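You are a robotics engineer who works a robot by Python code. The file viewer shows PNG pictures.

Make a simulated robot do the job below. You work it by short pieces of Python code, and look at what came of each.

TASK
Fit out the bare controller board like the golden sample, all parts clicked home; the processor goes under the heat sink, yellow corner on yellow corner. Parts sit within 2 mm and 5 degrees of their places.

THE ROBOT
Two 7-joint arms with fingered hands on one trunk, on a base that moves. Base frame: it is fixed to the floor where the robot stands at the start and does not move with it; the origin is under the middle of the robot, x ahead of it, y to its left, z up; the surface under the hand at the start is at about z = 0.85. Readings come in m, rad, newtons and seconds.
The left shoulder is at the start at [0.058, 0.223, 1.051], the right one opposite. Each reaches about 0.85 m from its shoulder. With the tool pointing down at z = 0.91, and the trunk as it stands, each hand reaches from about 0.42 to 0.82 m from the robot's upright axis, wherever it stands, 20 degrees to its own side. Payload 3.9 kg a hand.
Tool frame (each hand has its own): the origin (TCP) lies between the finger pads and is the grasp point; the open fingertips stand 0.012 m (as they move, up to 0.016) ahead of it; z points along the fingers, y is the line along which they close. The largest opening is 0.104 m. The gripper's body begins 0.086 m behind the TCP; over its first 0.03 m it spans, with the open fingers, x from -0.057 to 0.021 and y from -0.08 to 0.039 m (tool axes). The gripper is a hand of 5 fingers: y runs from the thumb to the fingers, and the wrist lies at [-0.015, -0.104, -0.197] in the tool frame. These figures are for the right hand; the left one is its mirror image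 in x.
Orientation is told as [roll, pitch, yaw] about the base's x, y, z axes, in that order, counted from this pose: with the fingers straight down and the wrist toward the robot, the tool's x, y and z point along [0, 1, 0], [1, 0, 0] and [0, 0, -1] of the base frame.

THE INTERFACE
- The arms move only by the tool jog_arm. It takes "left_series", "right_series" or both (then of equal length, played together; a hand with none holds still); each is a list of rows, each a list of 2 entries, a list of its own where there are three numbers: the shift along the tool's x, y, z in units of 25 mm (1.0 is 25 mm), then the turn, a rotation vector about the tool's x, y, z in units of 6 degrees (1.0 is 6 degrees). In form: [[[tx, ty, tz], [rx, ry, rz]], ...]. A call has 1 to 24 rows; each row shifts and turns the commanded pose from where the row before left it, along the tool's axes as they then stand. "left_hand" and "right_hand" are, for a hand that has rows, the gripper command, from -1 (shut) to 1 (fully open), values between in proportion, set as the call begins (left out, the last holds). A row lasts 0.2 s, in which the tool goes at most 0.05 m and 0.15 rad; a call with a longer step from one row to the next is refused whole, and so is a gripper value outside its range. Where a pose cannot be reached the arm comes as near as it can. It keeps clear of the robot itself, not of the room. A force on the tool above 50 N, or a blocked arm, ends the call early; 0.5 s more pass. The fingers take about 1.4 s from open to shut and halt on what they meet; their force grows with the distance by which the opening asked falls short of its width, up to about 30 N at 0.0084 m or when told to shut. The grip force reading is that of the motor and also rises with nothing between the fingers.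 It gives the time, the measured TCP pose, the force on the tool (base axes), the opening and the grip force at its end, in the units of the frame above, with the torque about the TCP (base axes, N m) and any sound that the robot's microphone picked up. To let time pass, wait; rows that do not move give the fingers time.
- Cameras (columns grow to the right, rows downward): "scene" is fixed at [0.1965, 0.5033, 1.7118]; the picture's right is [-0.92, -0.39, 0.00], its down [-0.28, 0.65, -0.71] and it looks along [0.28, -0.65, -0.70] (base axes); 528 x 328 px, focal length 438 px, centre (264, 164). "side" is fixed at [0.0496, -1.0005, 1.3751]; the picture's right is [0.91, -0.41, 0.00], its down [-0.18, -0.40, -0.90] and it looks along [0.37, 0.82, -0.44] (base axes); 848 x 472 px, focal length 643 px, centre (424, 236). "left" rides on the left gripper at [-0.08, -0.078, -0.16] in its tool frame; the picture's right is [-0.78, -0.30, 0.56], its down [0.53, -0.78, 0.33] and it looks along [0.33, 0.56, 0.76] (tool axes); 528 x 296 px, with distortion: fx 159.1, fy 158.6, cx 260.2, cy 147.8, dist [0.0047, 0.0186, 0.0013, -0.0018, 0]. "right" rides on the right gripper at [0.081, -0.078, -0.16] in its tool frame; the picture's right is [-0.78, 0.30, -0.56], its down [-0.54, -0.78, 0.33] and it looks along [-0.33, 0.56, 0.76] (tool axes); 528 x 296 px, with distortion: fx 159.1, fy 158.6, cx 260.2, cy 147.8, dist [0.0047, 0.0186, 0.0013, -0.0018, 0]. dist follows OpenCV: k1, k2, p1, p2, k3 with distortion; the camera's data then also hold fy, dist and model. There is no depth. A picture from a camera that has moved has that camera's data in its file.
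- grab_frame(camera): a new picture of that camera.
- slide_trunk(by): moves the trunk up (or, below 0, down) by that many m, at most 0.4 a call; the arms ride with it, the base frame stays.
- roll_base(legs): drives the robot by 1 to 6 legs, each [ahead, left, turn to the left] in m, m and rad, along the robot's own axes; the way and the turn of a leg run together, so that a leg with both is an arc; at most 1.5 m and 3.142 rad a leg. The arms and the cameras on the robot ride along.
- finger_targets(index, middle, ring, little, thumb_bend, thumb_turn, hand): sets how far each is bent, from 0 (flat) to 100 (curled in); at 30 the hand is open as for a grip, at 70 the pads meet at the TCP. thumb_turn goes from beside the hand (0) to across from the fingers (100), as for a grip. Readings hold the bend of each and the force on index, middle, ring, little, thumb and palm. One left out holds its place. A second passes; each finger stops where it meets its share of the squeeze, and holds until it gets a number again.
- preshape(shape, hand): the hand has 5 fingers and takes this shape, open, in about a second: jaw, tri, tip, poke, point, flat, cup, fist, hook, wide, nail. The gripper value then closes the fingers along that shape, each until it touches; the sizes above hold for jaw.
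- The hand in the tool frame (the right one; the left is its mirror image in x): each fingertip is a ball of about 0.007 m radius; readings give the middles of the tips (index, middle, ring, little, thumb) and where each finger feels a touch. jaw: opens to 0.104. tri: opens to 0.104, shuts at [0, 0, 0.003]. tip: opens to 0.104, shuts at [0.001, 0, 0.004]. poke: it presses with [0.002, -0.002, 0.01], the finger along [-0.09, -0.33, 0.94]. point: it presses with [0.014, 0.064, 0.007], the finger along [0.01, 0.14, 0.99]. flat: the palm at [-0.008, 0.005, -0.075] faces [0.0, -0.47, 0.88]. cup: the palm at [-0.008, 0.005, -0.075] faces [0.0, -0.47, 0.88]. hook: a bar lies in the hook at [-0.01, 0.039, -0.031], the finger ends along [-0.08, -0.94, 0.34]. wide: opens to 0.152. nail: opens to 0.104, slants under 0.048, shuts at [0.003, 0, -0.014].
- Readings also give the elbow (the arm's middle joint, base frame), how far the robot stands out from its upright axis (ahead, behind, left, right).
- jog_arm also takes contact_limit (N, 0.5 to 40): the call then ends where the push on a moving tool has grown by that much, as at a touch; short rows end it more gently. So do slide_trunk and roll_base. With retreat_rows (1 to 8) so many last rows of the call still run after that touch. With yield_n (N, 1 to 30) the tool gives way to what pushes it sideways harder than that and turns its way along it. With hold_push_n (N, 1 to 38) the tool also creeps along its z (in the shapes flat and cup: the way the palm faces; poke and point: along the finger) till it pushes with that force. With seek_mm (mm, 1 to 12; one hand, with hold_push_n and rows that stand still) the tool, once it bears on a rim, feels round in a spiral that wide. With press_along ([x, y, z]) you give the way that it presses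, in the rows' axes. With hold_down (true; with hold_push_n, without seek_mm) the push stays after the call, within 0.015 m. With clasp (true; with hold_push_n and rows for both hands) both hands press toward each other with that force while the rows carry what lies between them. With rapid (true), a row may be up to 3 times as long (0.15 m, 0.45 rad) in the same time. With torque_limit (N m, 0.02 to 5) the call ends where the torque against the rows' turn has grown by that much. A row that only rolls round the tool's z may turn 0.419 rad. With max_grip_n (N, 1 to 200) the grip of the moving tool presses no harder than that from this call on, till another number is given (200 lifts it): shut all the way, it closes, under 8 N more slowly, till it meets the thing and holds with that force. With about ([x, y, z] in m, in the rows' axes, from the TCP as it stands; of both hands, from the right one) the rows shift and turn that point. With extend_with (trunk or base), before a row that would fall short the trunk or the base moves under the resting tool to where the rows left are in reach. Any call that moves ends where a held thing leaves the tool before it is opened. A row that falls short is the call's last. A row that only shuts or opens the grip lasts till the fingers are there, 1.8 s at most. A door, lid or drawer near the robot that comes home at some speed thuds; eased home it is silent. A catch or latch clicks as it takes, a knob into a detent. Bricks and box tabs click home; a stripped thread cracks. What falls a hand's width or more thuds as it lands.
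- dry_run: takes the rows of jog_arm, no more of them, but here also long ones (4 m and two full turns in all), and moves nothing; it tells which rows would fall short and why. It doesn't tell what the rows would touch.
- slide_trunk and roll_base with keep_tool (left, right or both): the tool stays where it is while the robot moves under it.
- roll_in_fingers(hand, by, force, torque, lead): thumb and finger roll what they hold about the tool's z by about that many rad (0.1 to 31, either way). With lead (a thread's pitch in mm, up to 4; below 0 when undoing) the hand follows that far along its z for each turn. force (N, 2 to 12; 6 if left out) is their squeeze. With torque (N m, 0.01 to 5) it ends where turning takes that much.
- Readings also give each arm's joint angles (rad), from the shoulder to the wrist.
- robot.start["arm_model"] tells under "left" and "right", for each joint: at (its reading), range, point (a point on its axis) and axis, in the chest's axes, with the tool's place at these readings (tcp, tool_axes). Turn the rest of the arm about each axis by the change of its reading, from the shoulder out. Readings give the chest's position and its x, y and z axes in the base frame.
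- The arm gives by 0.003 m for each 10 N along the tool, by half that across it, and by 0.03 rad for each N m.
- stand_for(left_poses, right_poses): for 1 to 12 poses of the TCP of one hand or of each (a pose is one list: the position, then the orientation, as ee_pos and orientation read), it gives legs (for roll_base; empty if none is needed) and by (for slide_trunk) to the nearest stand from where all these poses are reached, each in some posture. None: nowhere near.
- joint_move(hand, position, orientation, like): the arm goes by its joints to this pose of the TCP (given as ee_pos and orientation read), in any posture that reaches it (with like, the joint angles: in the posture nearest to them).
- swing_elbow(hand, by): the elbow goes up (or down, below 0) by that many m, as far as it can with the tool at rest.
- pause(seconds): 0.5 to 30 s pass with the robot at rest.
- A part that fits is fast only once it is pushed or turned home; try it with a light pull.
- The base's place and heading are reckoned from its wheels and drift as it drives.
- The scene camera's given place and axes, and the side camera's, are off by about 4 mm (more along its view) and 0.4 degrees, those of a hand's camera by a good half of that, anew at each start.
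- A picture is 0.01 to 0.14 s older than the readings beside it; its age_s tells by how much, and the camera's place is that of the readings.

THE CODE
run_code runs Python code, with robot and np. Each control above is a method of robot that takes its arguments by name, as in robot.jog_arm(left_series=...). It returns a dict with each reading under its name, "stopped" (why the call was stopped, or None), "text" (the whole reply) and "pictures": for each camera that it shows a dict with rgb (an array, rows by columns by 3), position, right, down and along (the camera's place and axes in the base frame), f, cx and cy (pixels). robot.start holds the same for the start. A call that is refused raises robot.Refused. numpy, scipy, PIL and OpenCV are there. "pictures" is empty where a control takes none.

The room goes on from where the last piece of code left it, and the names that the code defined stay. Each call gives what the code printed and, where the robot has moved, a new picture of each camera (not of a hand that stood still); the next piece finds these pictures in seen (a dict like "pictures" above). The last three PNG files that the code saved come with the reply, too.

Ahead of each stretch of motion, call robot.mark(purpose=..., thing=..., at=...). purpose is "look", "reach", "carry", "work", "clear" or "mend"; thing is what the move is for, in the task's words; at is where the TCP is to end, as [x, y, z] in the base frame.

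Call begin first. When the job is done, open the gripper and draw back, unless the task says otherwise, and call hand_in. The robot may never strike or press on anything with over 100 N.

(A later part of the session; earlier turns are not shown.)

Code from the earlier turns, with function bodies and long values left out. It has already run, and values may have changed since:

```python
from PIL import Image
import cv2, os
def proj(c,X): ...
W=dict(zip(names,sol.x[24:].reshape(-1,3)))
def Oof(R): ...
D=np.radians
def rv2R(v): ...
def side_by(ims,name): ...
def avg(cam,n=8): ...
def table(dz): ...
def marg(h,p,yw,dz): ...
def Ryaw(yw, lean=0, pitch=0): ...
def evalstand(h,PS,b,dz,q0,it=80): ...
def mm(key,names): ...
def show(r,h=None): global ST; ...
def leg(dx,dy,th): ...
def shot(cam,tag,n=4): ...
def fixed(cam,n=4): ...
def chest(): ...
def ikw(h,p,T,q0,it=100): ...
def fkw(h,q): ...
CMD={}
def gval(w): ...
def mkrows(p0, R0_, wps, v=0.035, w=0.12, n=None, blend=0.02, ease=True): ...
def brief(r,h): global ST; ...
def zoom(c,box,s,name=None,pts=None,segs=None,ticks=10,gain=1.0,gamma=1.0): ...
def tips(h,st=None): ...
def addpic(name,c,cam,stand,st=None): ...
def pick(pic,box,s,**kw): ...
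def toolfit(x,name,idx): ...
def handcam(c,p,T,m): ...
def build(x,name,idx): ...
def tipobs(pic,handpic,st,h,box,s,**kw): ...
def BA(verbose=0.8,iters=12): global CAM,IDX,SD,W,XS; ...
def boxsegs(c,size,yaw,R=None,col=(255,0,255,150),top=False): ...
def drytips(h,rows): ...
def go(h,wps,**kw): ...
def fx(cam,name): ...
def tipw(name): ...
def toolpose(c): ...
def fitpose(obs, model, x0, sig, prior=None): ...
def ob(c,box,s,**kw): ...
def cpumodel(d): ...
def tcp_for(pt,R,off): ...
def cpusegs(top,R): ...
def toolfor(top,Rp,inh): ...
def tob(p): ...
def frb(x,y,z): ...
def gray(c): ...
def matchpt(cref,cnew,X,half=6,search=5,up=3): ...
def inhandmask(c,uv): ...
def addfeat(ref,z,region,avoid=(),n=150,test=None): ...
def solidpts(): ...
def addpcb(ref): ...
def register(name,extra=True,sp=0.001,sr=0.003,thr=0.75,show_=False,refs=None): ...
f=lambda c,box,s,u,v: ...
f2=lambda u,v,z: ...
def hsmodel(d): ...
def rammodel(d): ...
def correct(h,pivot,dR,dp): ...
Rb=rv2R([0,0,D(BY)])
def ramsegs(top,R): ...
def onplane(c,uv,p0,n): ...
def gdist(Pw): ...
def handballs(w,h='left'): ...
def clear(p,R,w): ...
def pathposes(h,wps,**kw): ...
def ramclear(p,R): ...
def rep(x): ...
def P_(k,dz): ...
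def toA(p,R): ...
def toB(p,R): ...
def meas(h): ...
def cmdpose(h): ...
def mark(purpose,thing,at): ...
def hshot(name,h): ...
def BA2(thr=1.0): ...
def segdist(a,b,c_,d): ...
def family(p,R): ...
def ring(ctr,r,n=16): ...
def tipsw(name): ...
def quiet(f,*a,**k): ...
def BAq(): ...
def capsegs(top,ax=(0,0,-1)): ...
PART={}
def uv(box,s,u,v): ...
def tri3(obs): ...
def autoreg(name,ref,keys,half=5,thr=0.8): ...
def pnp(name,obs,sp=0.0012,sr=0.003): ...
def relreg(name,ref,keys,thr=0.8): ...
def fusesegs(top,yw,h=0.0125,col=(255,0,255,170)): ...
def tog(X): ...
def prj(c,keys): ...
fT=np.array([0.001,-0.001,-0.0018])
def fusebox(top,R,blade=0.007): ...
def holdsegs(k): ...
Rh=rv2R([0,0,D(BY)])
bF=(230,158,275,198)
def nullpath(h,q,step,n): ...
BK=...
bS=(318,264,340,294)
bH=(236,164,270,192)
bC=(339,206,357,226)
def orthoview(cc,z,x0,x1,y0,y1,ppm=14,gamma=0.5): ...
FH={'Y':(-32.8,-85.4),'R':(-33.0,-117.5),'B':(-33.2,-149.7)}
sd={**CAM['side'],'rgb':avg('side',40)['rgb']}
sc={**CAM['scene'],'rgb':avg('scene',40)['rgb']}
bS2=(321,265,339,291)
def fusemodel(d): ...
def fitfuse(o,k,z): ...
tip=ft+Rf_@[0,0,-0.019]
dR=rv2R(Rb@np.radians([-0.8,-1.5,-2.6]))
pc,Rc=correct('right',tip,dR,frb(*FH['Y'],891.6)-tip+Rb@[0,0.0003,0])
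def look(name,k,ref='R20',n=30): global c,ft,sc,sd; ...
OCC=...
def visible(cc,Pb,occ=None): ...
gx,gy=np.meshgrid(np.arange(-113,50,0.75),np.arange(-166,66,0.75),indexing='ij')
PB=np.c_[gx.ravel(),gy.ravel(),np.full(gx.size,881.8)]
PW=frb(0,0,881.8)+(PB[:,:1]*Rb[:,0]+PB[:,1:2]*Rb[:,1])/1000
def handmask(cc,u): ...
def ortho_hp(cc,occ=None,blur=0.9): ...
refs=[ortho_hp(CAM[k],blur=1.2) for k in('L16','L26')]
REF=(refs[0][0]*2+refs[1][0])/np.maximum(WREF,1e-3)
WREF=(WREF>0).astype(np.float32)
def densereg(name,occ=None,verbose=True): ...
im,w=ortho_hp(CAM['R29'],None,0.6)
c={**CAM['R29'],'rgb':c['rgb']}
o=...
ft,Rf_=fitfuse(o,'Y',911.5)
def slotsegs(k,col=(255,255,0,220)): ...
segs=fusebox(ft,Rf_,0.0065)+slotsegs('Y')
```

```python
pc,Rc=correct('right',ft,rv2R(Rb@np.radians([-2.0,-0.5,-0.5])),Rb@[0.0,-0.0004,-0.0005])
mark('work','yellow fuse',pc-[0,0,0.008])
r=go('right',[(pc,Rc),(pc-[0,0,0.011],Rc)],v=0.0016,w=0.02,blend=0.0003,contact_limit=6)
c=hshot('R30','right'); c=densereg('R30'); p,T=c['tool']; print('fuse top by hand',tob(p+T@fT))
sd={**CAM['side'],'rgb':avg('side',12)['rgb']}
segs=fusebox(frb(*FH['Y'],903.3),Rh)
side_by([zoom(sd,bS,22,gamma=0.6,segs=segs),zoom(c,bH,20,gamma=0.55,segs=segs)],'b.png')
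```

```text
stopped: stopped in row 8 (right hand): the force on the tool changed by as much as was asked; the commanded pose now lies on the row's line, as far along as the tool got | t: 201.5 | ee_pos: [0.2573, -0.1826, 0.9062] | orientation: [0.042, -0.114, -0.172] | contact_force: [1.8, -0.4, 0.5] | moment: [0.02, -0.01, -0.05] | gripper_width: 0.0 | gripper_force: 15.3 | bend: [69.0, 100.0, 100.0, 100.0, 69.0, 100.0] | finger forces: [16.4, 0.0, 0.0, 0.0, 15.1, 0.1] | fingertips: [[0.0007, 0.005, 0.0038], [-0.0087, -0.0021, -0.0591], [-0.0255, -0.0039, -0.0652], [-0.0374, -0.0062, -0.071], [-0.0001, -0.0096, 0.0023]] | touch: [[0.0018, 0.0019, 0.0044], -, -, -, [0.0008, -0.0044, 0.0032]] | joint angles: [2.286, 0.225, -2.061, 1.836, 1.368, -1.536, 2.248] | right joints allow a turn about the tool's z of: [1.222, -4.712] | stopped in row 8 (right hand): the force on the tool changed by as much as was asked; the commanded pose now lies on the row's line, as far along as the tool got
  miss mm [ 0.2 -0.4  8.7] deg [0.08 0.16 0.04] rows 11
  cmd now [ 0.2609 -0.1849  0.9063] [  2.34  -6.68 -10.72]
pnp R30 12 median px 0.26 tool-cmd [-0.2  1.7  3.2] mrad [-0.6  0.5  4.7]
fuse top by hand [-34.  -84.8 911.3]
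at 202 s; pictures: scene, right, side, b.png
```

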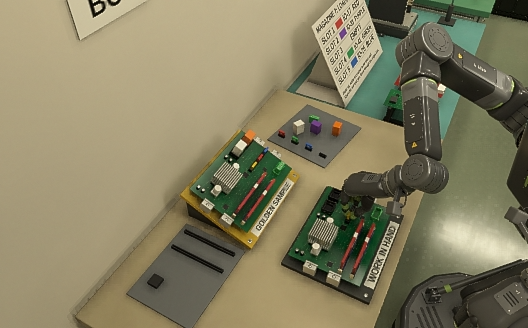

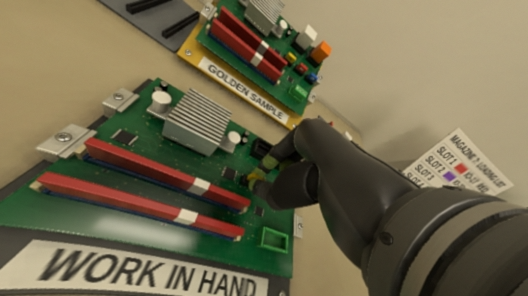

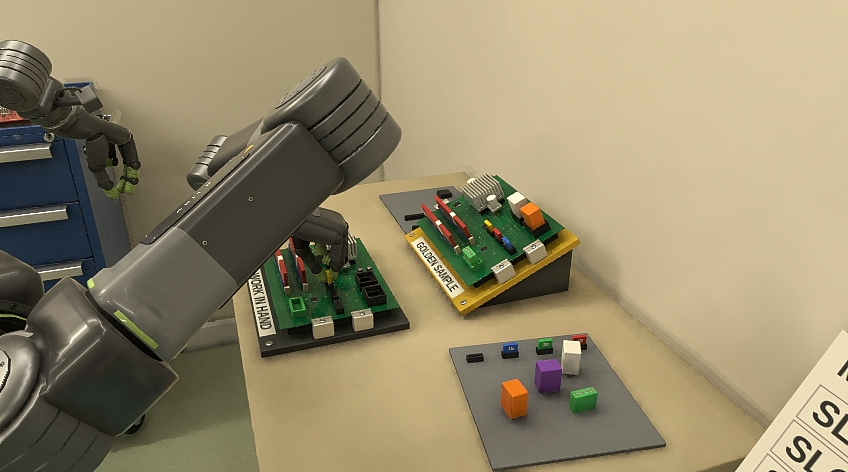

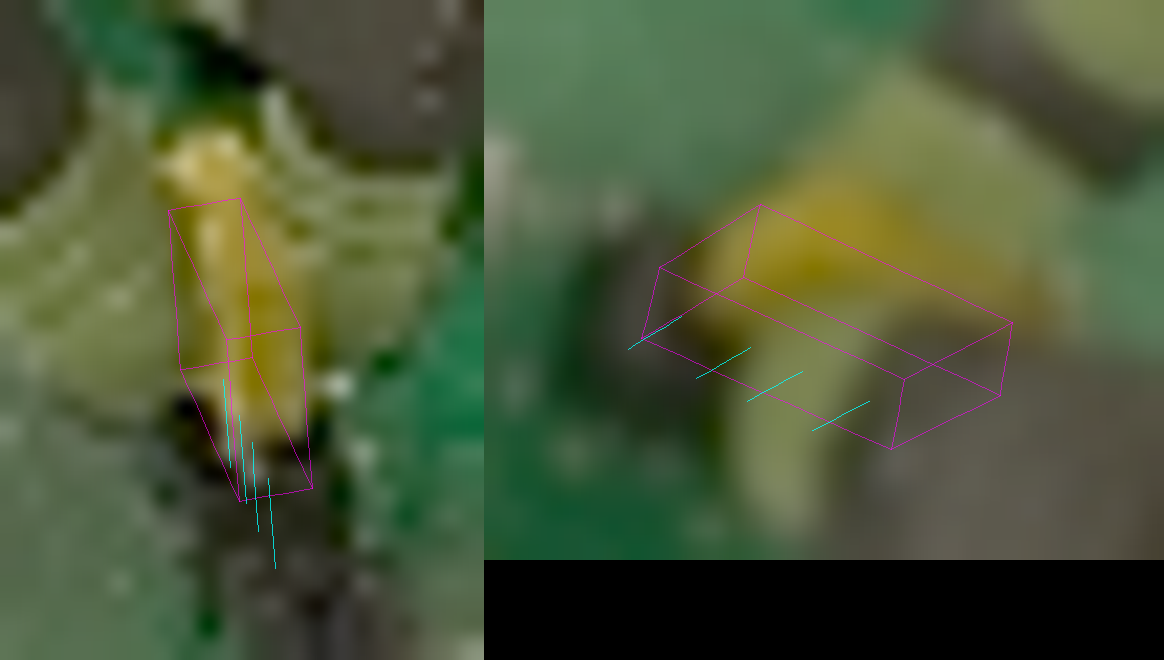

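```python
pc,Rc=CMD['right']; pc=pc+[0.0007,-0.0001,0]
r=go('right',[(pc-[0,0,0.001],Rc),(pc-[0,0,0.011],Rc)],v=0.0016,blend=0.0003,contact_limit=10)
c=hshot('R31','right'); c=densereg('R31'); p,T=c['tool']; print('fuse top by hand',tob(p+T@fT))
sd={**CAM['side'],'rgb':avg('side',12)['rgb']}
side_by([zoom(sd,bS,22,gamma=0.6,segs=segs),zoom(c,bH,20,gamma=0.55,segs=segs)],'b.png')
```

```text
stopped: stopped in row 9 (right hand): the force on the tool changed by as much as was asked; the commanded pose now lies on the row's line, as far along as the tool got | t: 203.8 | ee_pos: [0.2573, -0.1822, 0.9022] | orientation: [0.046, -0.119, -0.171] | contact_force: [0.4, 0.1, -2.2] | moment: [0.0, -0.04, 0.0] | gripper_width: 0.0 | gripper_force: 15.8 | bend: [70.0, 100.0, 100.0, 100.0, 68.0, 100.0] | finger forces: [15.6, 0.0, 0.1, 0.0, 14.8, 0.0] | fingertips: [[0.0007, 0.005, 0.0038], [-0.0087, -0.0021, -0.0591], [-0.0255, -0.0039, -0.0652], [-0.0374, -0.0062, -0.071], [-0.0001, -0.0096, 0.0023]] | touch: [[0.0007, 0.0004, 0.0037], -, -, -, [0.0008, -0.0035, 0.0025]] | joint angles: [2.278, 0.227, -2.063, 1.841, 1.354, -1.536, 2.258] | right joints allow a turn about the tool's z of: [1.222, -4.712] | heard: snap | stopped in row 9 (right hand): the force on the tool changed by as much as was asked; the commanded pose now lies on the row's line, as far along as the tool got
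  miss mm [-0.4  0.2  6.8] deg [ 0.26 -0.19  0.15] rows 10
  cmd now [ 0.2614 -0.1854  0.9032] [  2.36  -6.68 -10.73]
pnp R31 9 median px 0.14 tool-cmd [0.6 1.8 0.1] mrad [-0.  -0.2 -0.2]
fuse top by hand [-32.7 -85.2 905. ]
at 204 s; pictures: scene, right, side, b.png
```

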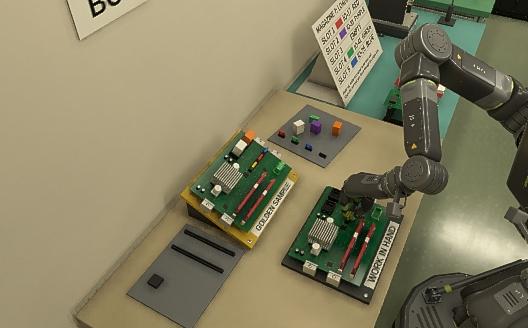

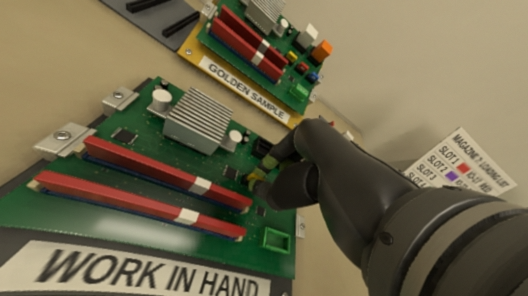

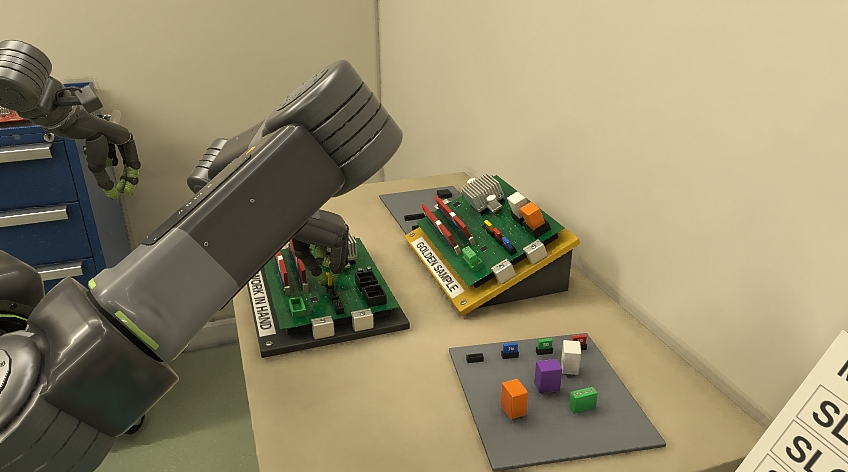

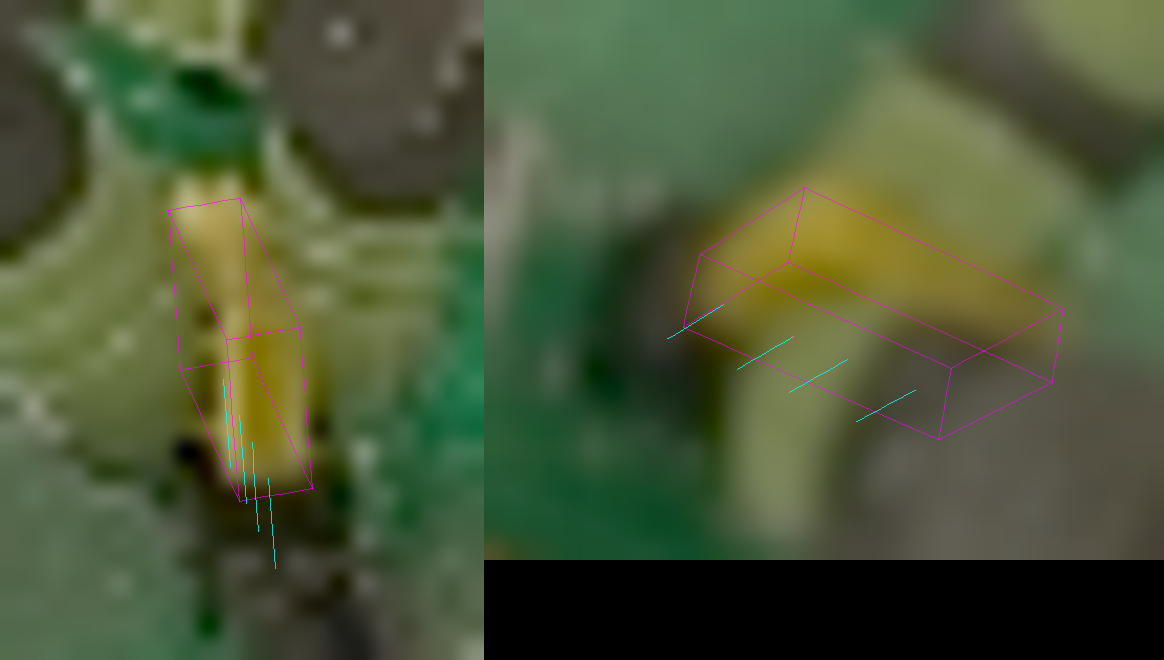

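```python
pc,Rc=CMD['right']
r=go('right',[(pc-[0,0,0.006],Rc)],n=3,still=2)
sd1={**CAM['side'],'rgb':avg('side',12)['rgb']}
mark('work','yellow fuse (light pull)',pc)
r=go('right',[(pc+[0,0,0.001],Rc)],n=3,still=2)
sd={**CAM['side'],'rgb':avg('side',12)['rgb']}
side_by([zoom(sd1,bS,22,gamma=0.6,segs=segs),zoom(sd,bS,22,gamma=0.6,segs=segs)],'b.png')
```

```text
stopped: None | t: 204.8 | ee_pos: [0.2578, -0.1816, 0.9015] | orientation: [0.047, -0.116, -0.169] | contact_force: [0.6, 0.4, 8.5] | mean force: [0.08, 1.12, 8.08] | moment: [0.01, 0.02, 0.0] | gripper_width: 0.0003 | gripper_force: 14.6 | bend: [70.0, 100.0, 100.0, 100.0, 68.0, 100.0] | finger forces: [16.5, 0.1, 0.0, 0.0, 17.0, 0.0] | fingertips: [[0.0007, 0.005, 0.0038], [-0.0087, -0.0021, -0.0591], [-0.0255, -0.0039, -0.0652], [-0.0374, -0.0062, -0.071], [0.0011, -0.0098, 0.003]] | touch: [[0.0015, 0.0015, 0.0037], -, -, -, [0.0014, -0.0039, 0.0029]] | joint angles: [2.272, 0.23, -2.065, 1.84, 1.349, -1.534, 2.257] | right joints allow a turn about the tool's z of: [1.222, -4.712]
  miss mm [0.3 1.2 4.3] deg [ 0.33 -0.02  0.27] rows 5
stopped: None | t: 205.9 | ee_pos: [0.2581, -0.1823, 0.9028] | orientation: [0.041, -0.114, -0.169] | contact_force: [0.1, 2.2, -3.0] | mean force: [0.19, 1.56, -2.92] | moment: [0.01, 0.01, -0.02] | gripper_width: 0.0002 | gripper_force: 14.5 | bend: [70.0, 100.0, 100.0, 100.0, 68.0, 100.0] | finger forces: [14.9, 0.1, 0.0, 0.0, 15.1, 0.0] | fingertips: [[0.0007, 0.005, 0.0038], [-0.0087, -0.0021, -0.0591], [-0.0255, -0.0039, -0.0652], [-0.0374, -0.0062, -0.071], [0.0011, -0.0098, 0.003]] | touch: [[0.0011, 0.0004, 0.0035], -, -, -, [0.0019, -0.004, 0.0033]] | joint angles: [2.276, 0.232, -2.059, 1.841, 1.358, -1.538, 2.25] | right joints allow a turn about the tool's z of: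 [1.222, -4.712]
  miss mm [ 0.6  0.5 -1.4] deg [0.02 0.15 0.23] rows 5
at 206 s; pictures: scene, side, b.png
```

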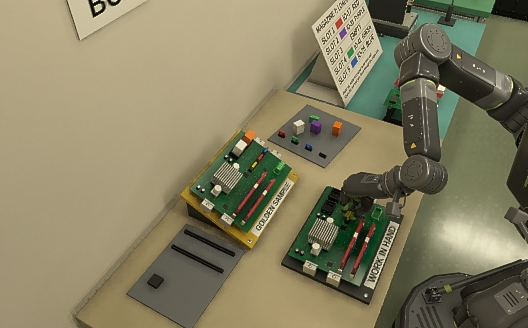

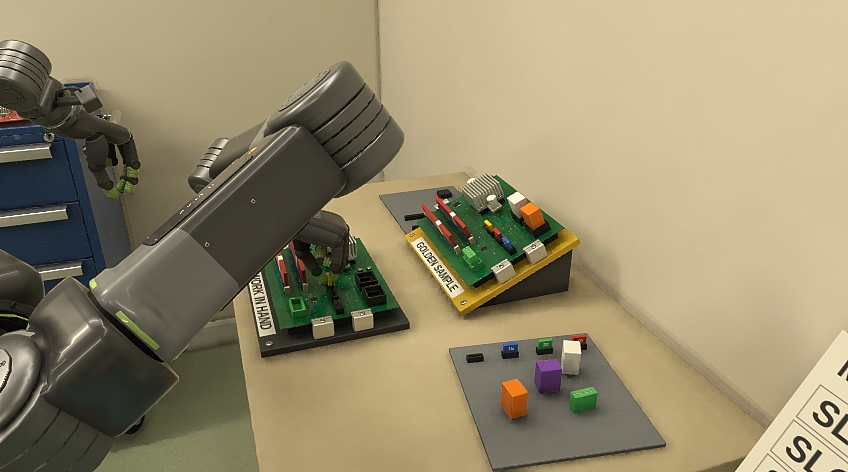

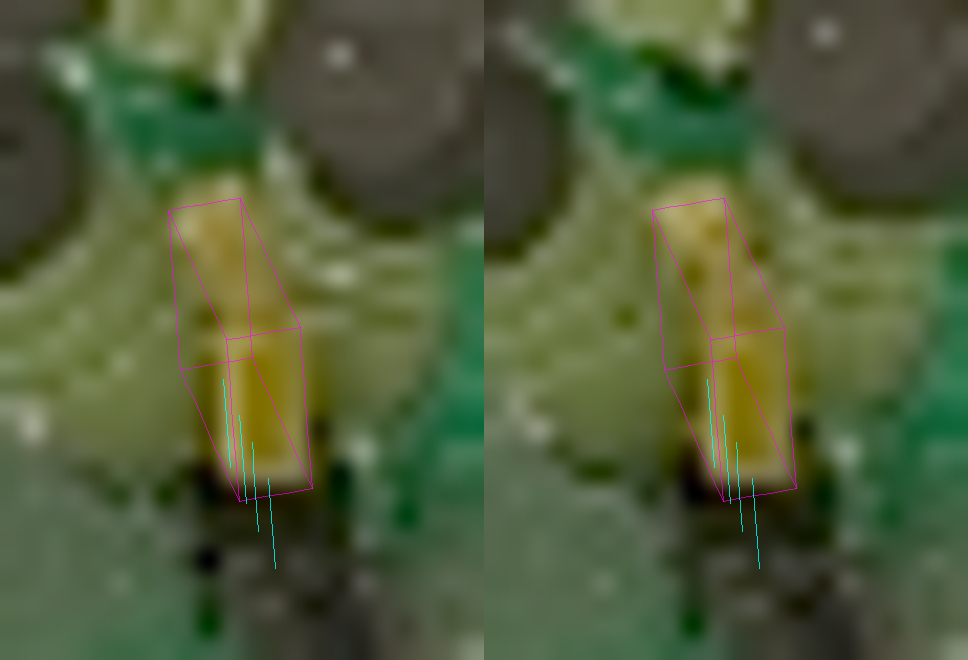

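```python
TRAY={k:(PART[k]['c'],PART[k]['yaw'],s) for k,s in dict(white=(0.021,0.0265),purple=(0.021,0.0265),orange=(0.021,0.0265),plug=(0.012,0.030),fG=(0.009,0.023),fB=(0.009,0.023),fR=(0.009,0.023)).items()}
def tipballs(w):
    o=w/2*1000; ch=[[(0,-8.5-o,3,8),(0,-18-0.85*o,-14,9.5),(0,-30.5-0.55*o,-47,11),(0,-28-0.3*o,-69,14),(0,-27,-88,13)]]
    ch.append([(1,7+o,4,7.5),(3,19+0.85*o,-8,8),(6,34+0.5*o,-32,9),(9,30,-78,10)])
    for xx in(-9,-26,-41): ch.append([(xx,-5,-50,8),(xx,5,-37,8),(xx,26,-39,9),(xx,28,-80,10)])
    for xx in(8,-15,-40): ch.append([(xx,20,-90,16),(xx,-45,-116,17)])
    return np.vstack([np.linspace(a,b,8) for c_ in ch for a,b in zip(c_[:-1],c_[1:])])
def trayclear(p,R,B,skip=()):
    P=p+B[:,:3]@R.T/1000; out={}
    for k,(ctr,yw,(a,b)) in TRAY.items():
        if k in skip: continue
        q=(P-ctr)@rv2R([0,0,D(yw)]); d=np.linalg.norm(np.maximum(np.c_[np.abs(q[:,0])-a/2,np.abs(q[:,1])-b/2,q[:,2]],0),axis=1)*1000-B[:,3]
        out[k]=round(float(d.min()),1)
    return out
pg=np.r_[W['fR'][:2],W['fR'][2]-0.0018]
for yw,ln in[(76,0),(73,-5),(76,5)]:
    print(yw,ln,[trayclear(pg,Ryaw(yw,ln),tipballs(w),('fR',)) for w in(0.018,)])
pc,Rc=CMD['right']; Rf=Ryaw(75); pg=pg-Rf@[0.0007,-0.001,0]
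wps=[(pc+[0.002,-0.002,0.035],Rc),(pc+[0.03,-0.05,0.055],Ryaw(5)),(np.array([0.42,-0.385,0.955]),Ryaw(55)),(pg+[-0.008,0.004,0.06],Rf),(pg+[0,0,0.035],Rf),(pg+[0,0,0.001],Rf)]
go('right',wps,v=0.04,w=0.13,dry=True)
for p_,R_ in pathposes('right',wps,v=0.04,w=0.13,n=None,blend=0.015,ease=True):
    B=handballs(0.02,'right'); d=gdist(p_+B[:,:3]@R_.T/1000)-B[:,3]; print(np.round(p_,3),round(np.degrees(Oof(R_))[2]),round(d.min()),min(trayclear(p_,R_,tipballs(0.018),('fR',)).values()))
```

```text
76 0 [{'white': 8.3, 'purple': 58.9, 'orange': 123.0, 'plug': 74.0, 'fG': 29.8, 'fB': 76.2}]
73 -5 [{'white': 5.9, 'purple': 55.4, 'orange': 119.0, 'plug': 69.8, 'fG': 30.0, 'fB': 76.5}]
76 5 [{'white': 9.6, 'purple': 60.7, 'orange': 125.0, 'plug': 76.9, 'fG': 29.7, 'fB': 76.2}]
every row is in reach
right fingertips at the last pose, as now bent (base frame): [[0.529, -0.425, 0.872], [0.537, -0.435, 0.935], [0.552, -0.441, 0.941], [0.563, -0.445, 0.947], [0.526, -0.439, 0.873]]
[ 0.262 -0.186  0.919] -11 148 235.3
[ 0.267 -0.194  0.942] -9 147 235.2
[ 0.278 -0.213  0.95 ] -2 137 217.2
[ 0.29  -0.233  0.958] 4 130 201.0
[ 0.307 -0.253  0.959] 11 121 180.5
[ 0.324 -0.274  0.958] 18 104 161.0
[ 0.342 -0.295  0.958] 25 90 144.3
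[ 0.36  -0.316  0.957] 32 81 128.8
[ 0.378 -0.336  0.956] 39 78 106.5
[ 0.396 -0.357  0.956] 46 79 86.3
[ 0.414 -0.378  0.955] 53 85 72.2
[ 0.442 -0.395  0.951] 59 87 63.2
[ 0.475 -0.411  0.944] 66 86 49.8
[ 0.508 -0.427  0.937] 73 86 36.6
[ 0.528 -0.436  0.913] 75 81 20.9
[ 0.529 -0.437  0.887] 75 79 11.4
[ 0.529 -0.437  0.876] 75 79 9.2
at 206 s; pictures: scene, side
```

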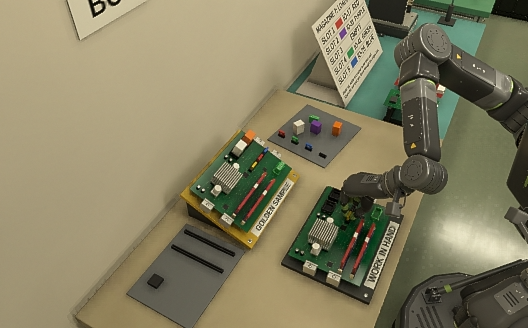

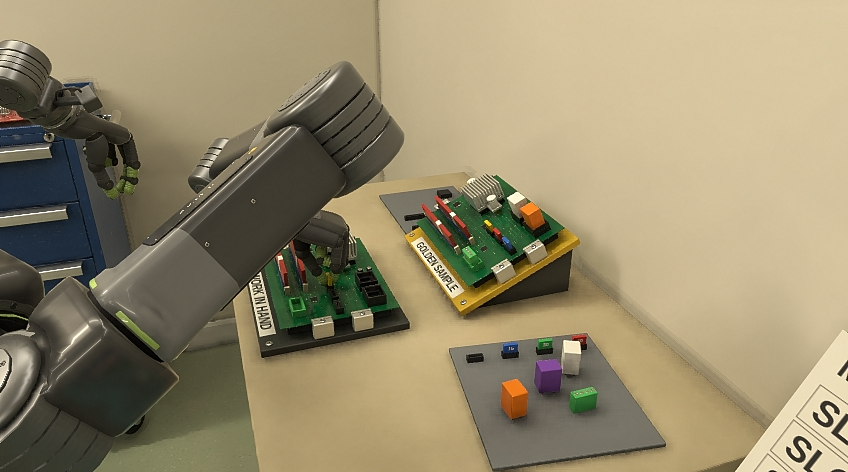

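```python
mark('clear','yellow fuse',pc+[0,0,0.035])
r=go('right',[(pc+[0.0005,0,-0.001],Rc)],n=2,grip=gval(0.009),still=1)
r=go('right',[(pc+[0.001,0,0.018],Rc)],v=0.01,ease=False)
mark('reach','red fuse',pg)
wps=[(pc+[0.004,-0.006,0.042],Rc),(pc+[0.03,-0.05,0.057],Ryaw(5)),(np.array([0.42,-0.385,0.955]),Ryaw(55)),(pg+[-0.008,0.004,0.06],Rf),(pg+[0,0,0.035],Rf),(pg+[0,0,0.001],Rf)]
r=go('right',wps,v=0.04,w=0.13,blend=0.015,grip=gval(0.018),still=1)
c=hshot('R32','right')
b32=(150,60,330,270)
zoom(c,b32,5,'a.png',gamma=0.85,pts={**prj(c,['fB','fG','tr2','white','purple','gscrR','gclR1','gclR2','gFR']),**tipsw('R32')},segs=fusesegs(W['fR'],76)+[(PART[k]['X'][i],PART[k]['X'][(i+1)%4]) for k in('white','purple','fG','fB') for i in range(4)])
```

```text
stopped: None | t: 208.7 | ee_pos: [0.257, -0.1837, 0.9044] | orientation: [0.041, -0.114, -0.169] | contact_force: [-0.5, -0.2, -0.7] | moment: [0.02, 0.01, 0.03] | gripper_width: 0.0097 | gripper_force: 0.2 | bend: [66.0, 93.0, 95.0, 97.0, 66.0, 100.0] | finger forces: [0.0, 0.0, 0.0, 0.0, 0.1, 0.0] | fingertips: [[0.0007, 0.0121, 0.0046], [-0.0087, -0.0047, -0.0476], [-0.0251, -0.0072, -0.0552], [-0.0365, -0.0086, -0.063], [-0.0003, -0.0132, 0.0028]] | joint angles: [2.276, 0.23, -2.058, 1.838, 1.36, -1.539, 2.248] | right joints allow a turn about the tool's z of: [1.222, -4.712]
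  miss mm [-1.  -0.8  1.2] deg [0.02 0.15 0.23] rows 3
stopped: None | t: 209.6 | ee_pos: [0.2586, -0.1834, 0.9231] | orientation: [0.041, -0.114, -0.169] | contact_force: [-0.4, -0.4, 0.0] | moment: [0.01, -0.01, 0.0] | gripper_width: 0.0097 | gripper_force: 0.1 | bend: [66.0, 93.0, 95.0, 96.0, 66.0, 100.0] | finger forces: [0.0, 0.0, 0.1, 0.0, 0.0, 0.1] | fingertips: [[0.0007, 0.0121, 0.0046], [-0.0087, -0.0047, -0.0476], [-0.0251, -0.0072, -0.0552], [-0.036, -0.0081, -0.0618], [-0.0003, -0.0132, 0.0028]] | joint angles: [2.302, 0.244, -2.033, 1.829, 1.384, -1.557, 2.211] | right joints allow a turn about the tool's z of: [1.571, -4.538]
  miss mm [ 0.1 -0.6  0.9] deg [0.02 0.15 0.23] rows 2
stopped: None | t: 214.0 | ee_pos: [0.5289, -0.4301, 0.8746] | orientation: [0.0, 0.001, 1.323] | contact_force: [0.3, -0.5, 0.5] | moment: [0.0, 0.0, -0.02] | gripper_width: 0.0171 | gripper_force: 0.0 | bend: [63.0, 93.0, 95.0, 96.0, 63.0, 100.0] | finger forces: [0.0, 0.0, 0.1, 0.0, 0.0, 0.0] | fingertips: [[-0.0001, 0.0143, 0.0043], [-0.0087, -0.0047, -0.0476], [-0.0251, -0.0072, -0.0552], [-0.036, -0.0081, -0.0618], [-0.0005, -0.017, 0.0028]] | joint angles: [1.899, 0.93, -1.796, 0.894, 2.218, -1.143, -0.96] | right joints allow a turn about the tool's z of: [2.967, -0.349]
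  miss mm [ 0.2  0.5 -1.2] deg [-0.06  0.01 -0.01] rows 17
at 214 s; pictures: scene, right, side, a.png
```

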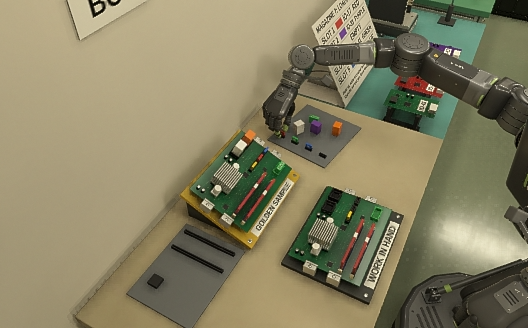

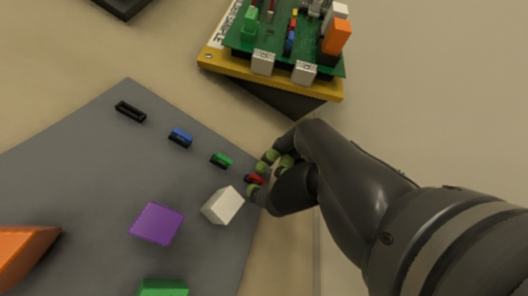

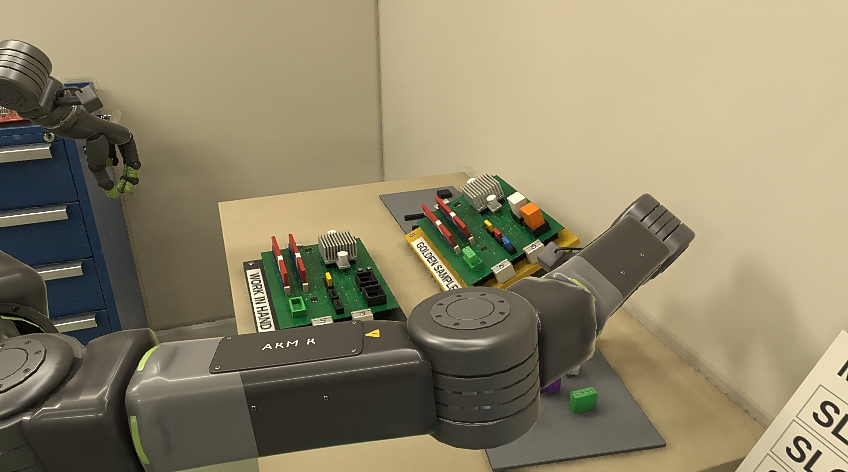

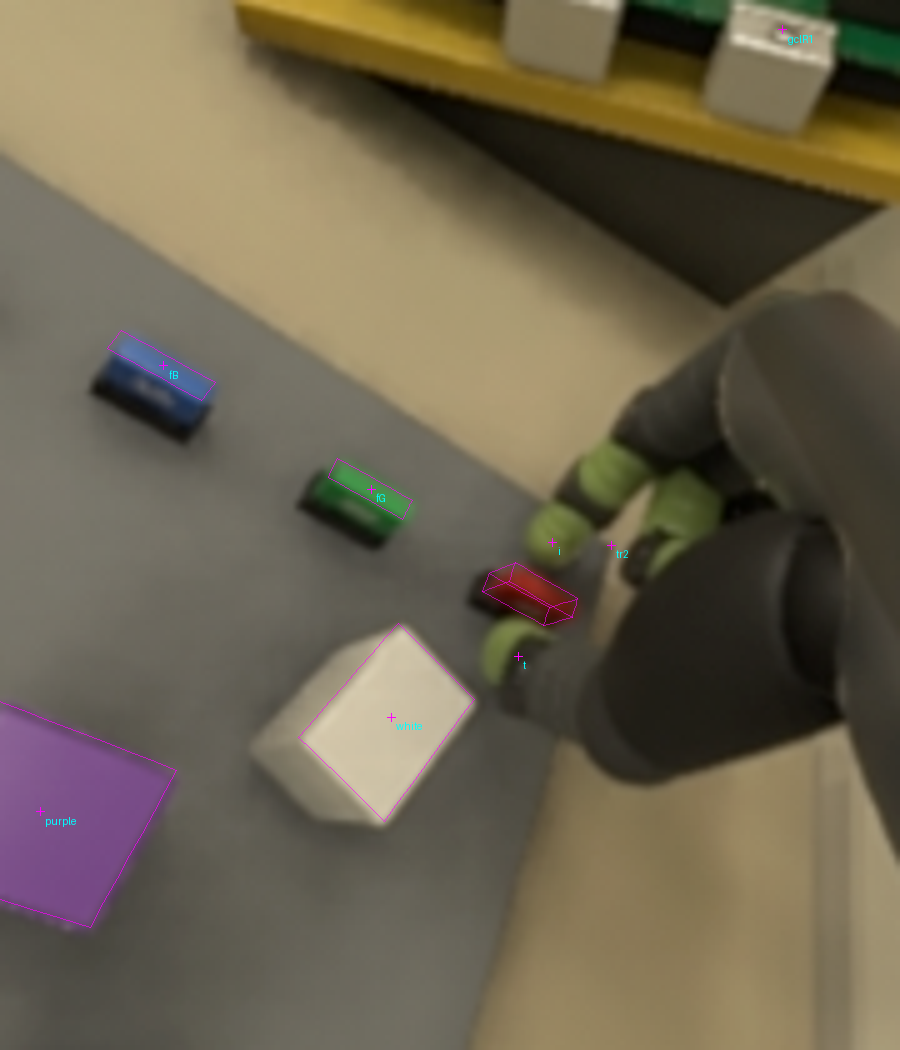

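```python
obs=[(W['fB'],uv(b32,5,162,368)),(W['fG'],uv(b32,5,369,492)),(W['white'],uv(b32,5,388,723)),(W['gclR1'],uv(b32,5,783,33)),(W['fR'],uv(b32,5,543,588)),(W['tr2'],uv(b32,5,607,543))]
zoom(c,(100,0,370,110),5,'a.png',pts=prj(c,['tr1','gscrR','gclR2','gorange','baseFR','gNR','gFR']))
zoom(c,(0,190,200,296),6,'b.png',segs=[(PART[k]['X'][i],PART[k]['X'][(i+1)%4]) for k in('purple','orange','plug') for i in range(4)])
c=pnp('R32',obs); p,T=c['tool']; print('fuse top in tool',np.round(T.T@(W['fR']-p)*1000,1))
```

```text
pnp R32 6 median px 0.22 tool-cmd [ 0.3  1.  -0.3] mrad [-1.  -0.9  1.2]
fuse top in tool [ 0.7 -2.  -1.1]
at 214 s; pictures: a.png, b.png
```

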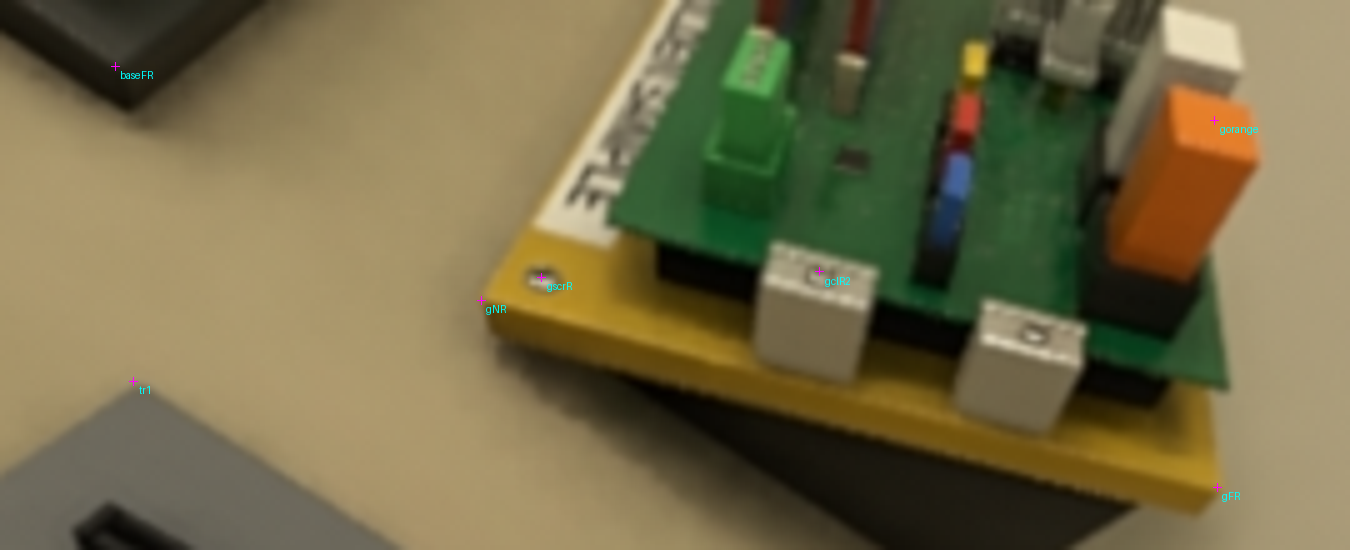

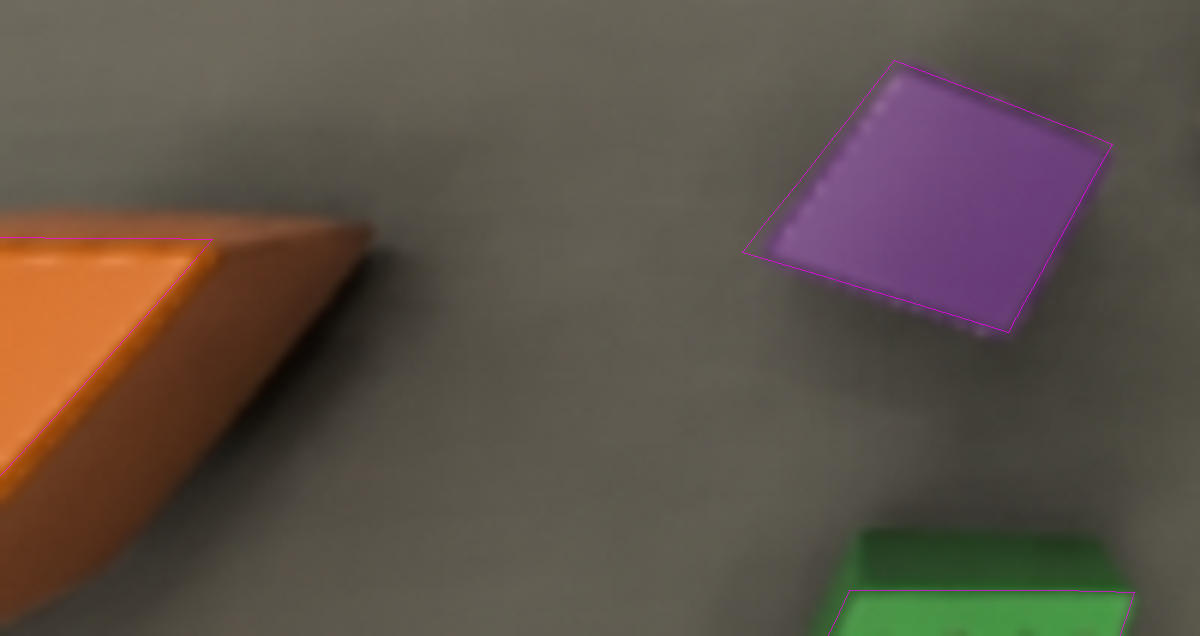

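```python
pc,Rc=CMD['right']
r=go('right',[(pc+Rc@[0,-0.0006,0.001],Rc)],n=1,grip=-1,max_grip_n=7,still=4)
c=hshot('R33','right')
LK=['tr1','gscrR','gclR1','gclR2','gorange','baseFR','fB','fG']+[PART[k]['X'][i] for k in('white','purple') for i in range(4)]
c=relreg('R33','R32',LK); p,T=c['tool']; fT=T.T@(W['fR']-p); print('fuse top in tool',np.round(fT*1000,1))
side_by([zoom(c,bF,16,gamma=0.7,pts=tipsw('R33'),segs=fusesegs(W['fR'],76)),zoom(c,bF,16,gamma=0.7)],'a.png')
```

```text
stopped: None | t: 215.4 | ee_pos: [0.5277, -0.4294, 0.873] | orientation: [0.0, 0.001, 1.322] | contact_force: [0.2, 0.2, -0.9] | mean force: [-0.15, 0.38, 0.04] | moment: [0.01, -0.02, 0.01] | gripper_width: 0.0014 | gripper_force: 6.7 | bend: [69.0, 97.0, 98.0, 100.0, 68.0, 100.0] | finger forces: [6.9, 0.0, 0.0, 0.1, 6.1, 0.1] | fingertips: [[0.0024, 0.0062, 0.0042], [-0.0082, -0.004, -0.053], [-0.0245, -0.0073, -0.0602], [-0.0363, -0.007, -0.0672], [0.0001, -0.01, 0.0038]] | touch: [[0.0008, 0.0003, 0.0042], -, -, -, [0.0011, -0.004, 0.0027]] | joint angles: [1.895, 0.93, -1.794, 0.894, 2.218, -1.14, -0.962] | right joints allow a turn about the tool's z of: [2.967, -0.349]
  miss mm [-0.8  1.8 -1.8] deg [-0.06  0.01 -0.07] rows 5
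pnp R33 13 median px 0.28 tool-cmd [ 0.6  1.6 -0.7] mrad [-0.1  1.   0.5]
fuse top in tool [ 0.9 -2.1 -2.4]
at 215 s; pictures: scene, right, side, a.png
```

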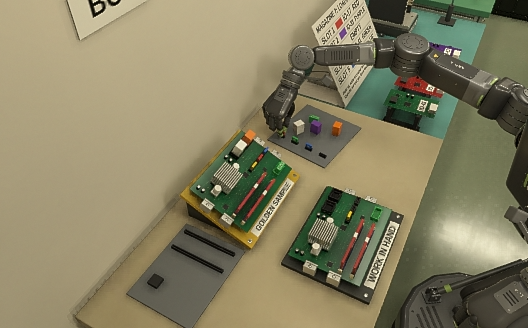

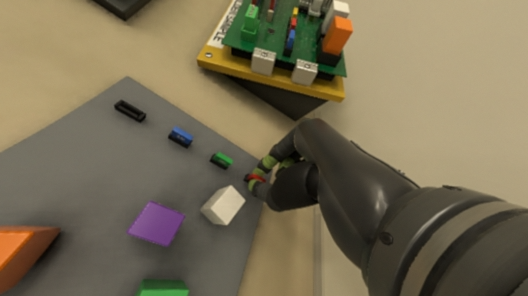

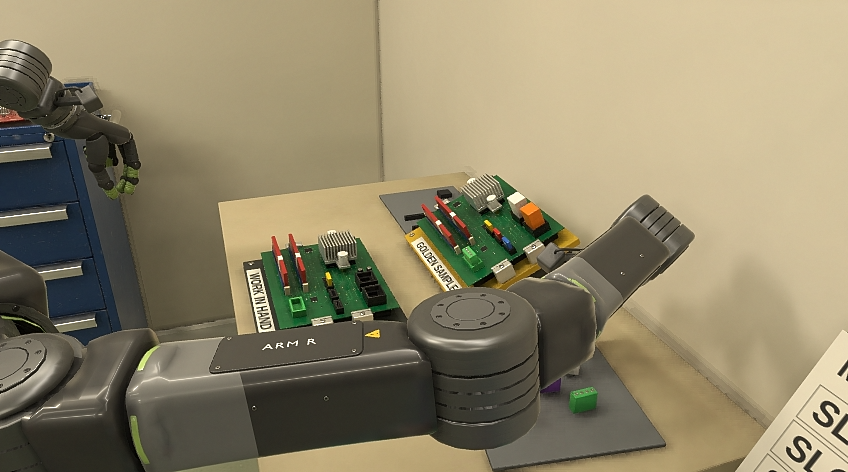

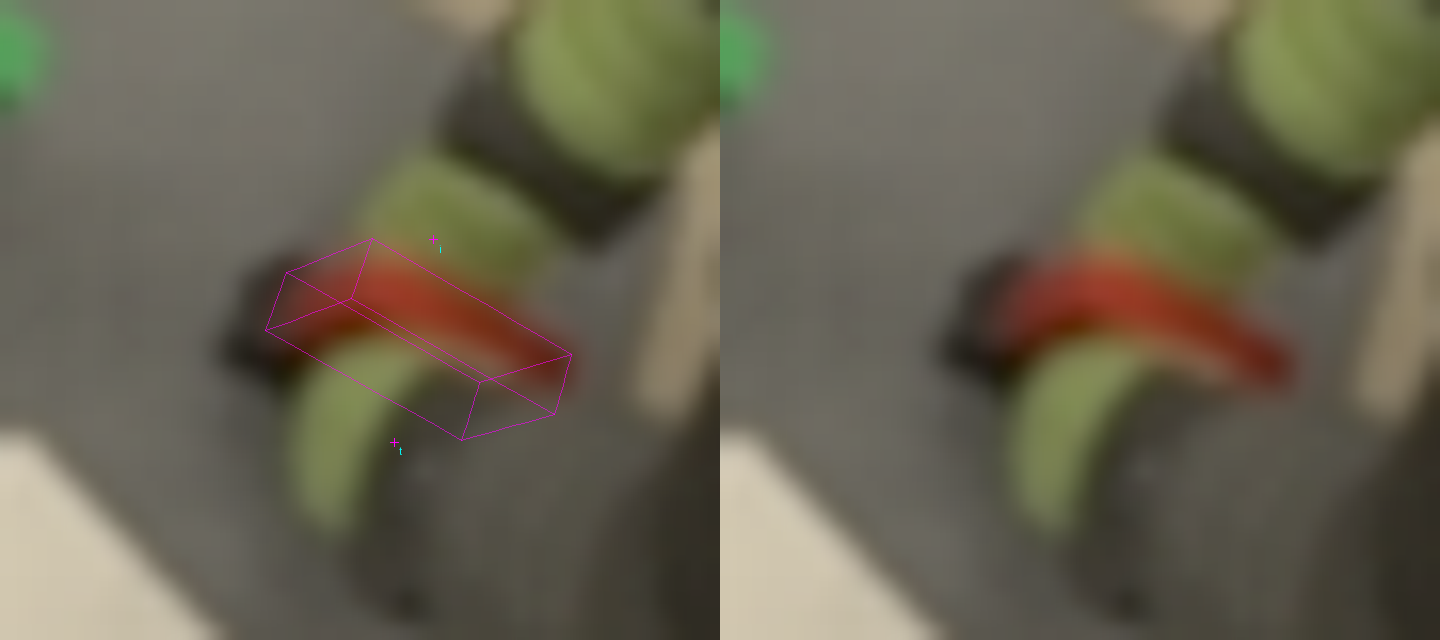

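```python
pc,Rc=CMD['right']; Rd=Ryaw(-7.5,-4); fT=np.array([0.0006,-0.0018,-0.0024])
pH=frb(*FH['R'],914)-Rd@fT
mark('carry','red fuse',pH)
r=go('right',[(pc+[0,0,0.012],Rc)],v=0.004,contact_limit=6,grip=-1,max_grip_n=15)
if not r['stopped']:
    wps=[(pc+[0,0,0.045],Rc),(pc+[-0.03,0.02,0.07],Ryaw(70)),(np.array([0.38,-0.34,0.952]),Ryaw(38)),(pH+[0.012,-0.015,0.032],Ryaw(-3,-4)),(pH+[0,0,0.018],Rd),(pH,Rd)]
    r=go('right',wps,v=0.035,w=0.13,blend=0.012,still=1)
print(ST['right_elbow'])
OCC.append(((-36,-30),(-96,-75),905))
def look(name,k,n=24):
    global c,sd,sc,ft,bS2,bC
    c=hshot(name,'right'); c=densereg(name); p,T=c['tool']; ft=p+T@fT; print('fuse top by hand pose',tob(ft))
    sd={**CAM['side'],'rgb':avg('side',n)['rgb']}; sc={**CAM['scene'],'rgb':avg('scene',n)['rgb']}; c={**c,'rgb':avg('right',n)['rgb']}
    u=np.round(proj(sd,frb(*FH[k],904))).astype(int); bS2=(u[0]-8,u[1]-12,u[0]+10,u[1]+14); u=np.round(proj(sc,frb(*FH[k],904))).astype(int); bC=(u[0]-9,u[1]-9,u[0]+9,u[1]+11)
    segs=fusebox(frb(*FH[k],ft[2]*1000),Rh,0.0065)
    side_by([zoom(sd,bS2,36,gamma=0.55),zoom(sd,bS2,36,gamma=0.55,segs=segs+slotsegs(k))],'a.png')
    side_by([zoom(c,bH,20,gamma=0.55),zoom(c,bH,20,gamma=0.55,segs=segs+slotsegs(k))],'b.png')
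    side_by([zoom(sc,bC,34,gamma=0.6),zoom(sc,bC,34,gamma=0.6,segs=segs)],'c.png')
look('R34','R')
```

```text
stopped: None | t: 217.1 | ee_pos: [0.528, -0.4298, 0.8866] | orientation: [0.0, 0.001, 1.322] | contact_force: [0.8, -0.5, 0.2] | moment: [0.03, 0.0, 0.0] | gripper_width: 0.0 | gripper_force: 14.9 | bend: [69.0, 100.0, 100.0, 100.0, 68.0, 100.0] | finger forces: [13.9, 0.0, 0.0, 0.1, 13.8, 0.1] | fingertips: [[0.0016, 0.0054, 0.0045], [-0.0077, -0.0029, -0.0586], [-0.0254, -0.0046, -0.0648], [-0.0366, -0.0056, -0.0704], [0.0003, -0.009, 0.0022]] | touch: [[0.0021, 0.001, 0.0034], -, -, -, [0.0003, -0.004, 0.0032]] | joint angles: [1.916, 0.925, -1.785, 0.885, 2.208, -1.166, -0.949] | right joints allow a turn about the tool's z of: [2.793, -0.349]
  miss mm [-0.5  1.4 -0.2] deg [-0.06  0.01 -0.07] rows 6
stopped: None | t: 221.7 | ee_pos: [0.2559, -0.2139, 0.9097] | orientation: [-0.005, -0.072, -0.116] | contact_force: [-0.6, -0.7, 0.3] | moment: [0.02, 0.01, -0.05] | gripper_width: 0.0 | gripper_force: 14.9 | bend: [68.0, 100.0, 100.0, 100.0, 69.0, 100.0] | finger forces: [14.6, 0.1, 0.0, 0.0, 14.6, 0.0] | fingertips: [[0.0016, 0.0054, 0.0045], [-0.0077, -0.0029, -0.0586], [-0.0253, -0.0048, -0.066], [-0.0366, -0.0056, -0.0704], [0.0005, -0.0092, 0.0023]] | touch: [[0.0025, 0.0014, 0.0041], -, -, -, [0.0004, -0.0038, 0.0029]] | joint angles: [2.316, 0.326, -2.056, 1.92, 1.389, -1.527, 2.155] | right joints allow a turn about the tool's z of: [1.571, -4.538]
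  miss mm [-0.1 -1.  -2. ] deg [-0.3  -0.09  0.02] rows 17
[0.2091, -0.488, 1.2149]
pnp R34 26 median px 0.18 tool-cmd [ 0.8  0.4 -1.2] mrad [-0.   1.4  1.1]
fuse top by hand pose [ -32.2 -117.   912.8]
at 222 s; pictures: scene, right, side, a.png, b.png, c.png
```

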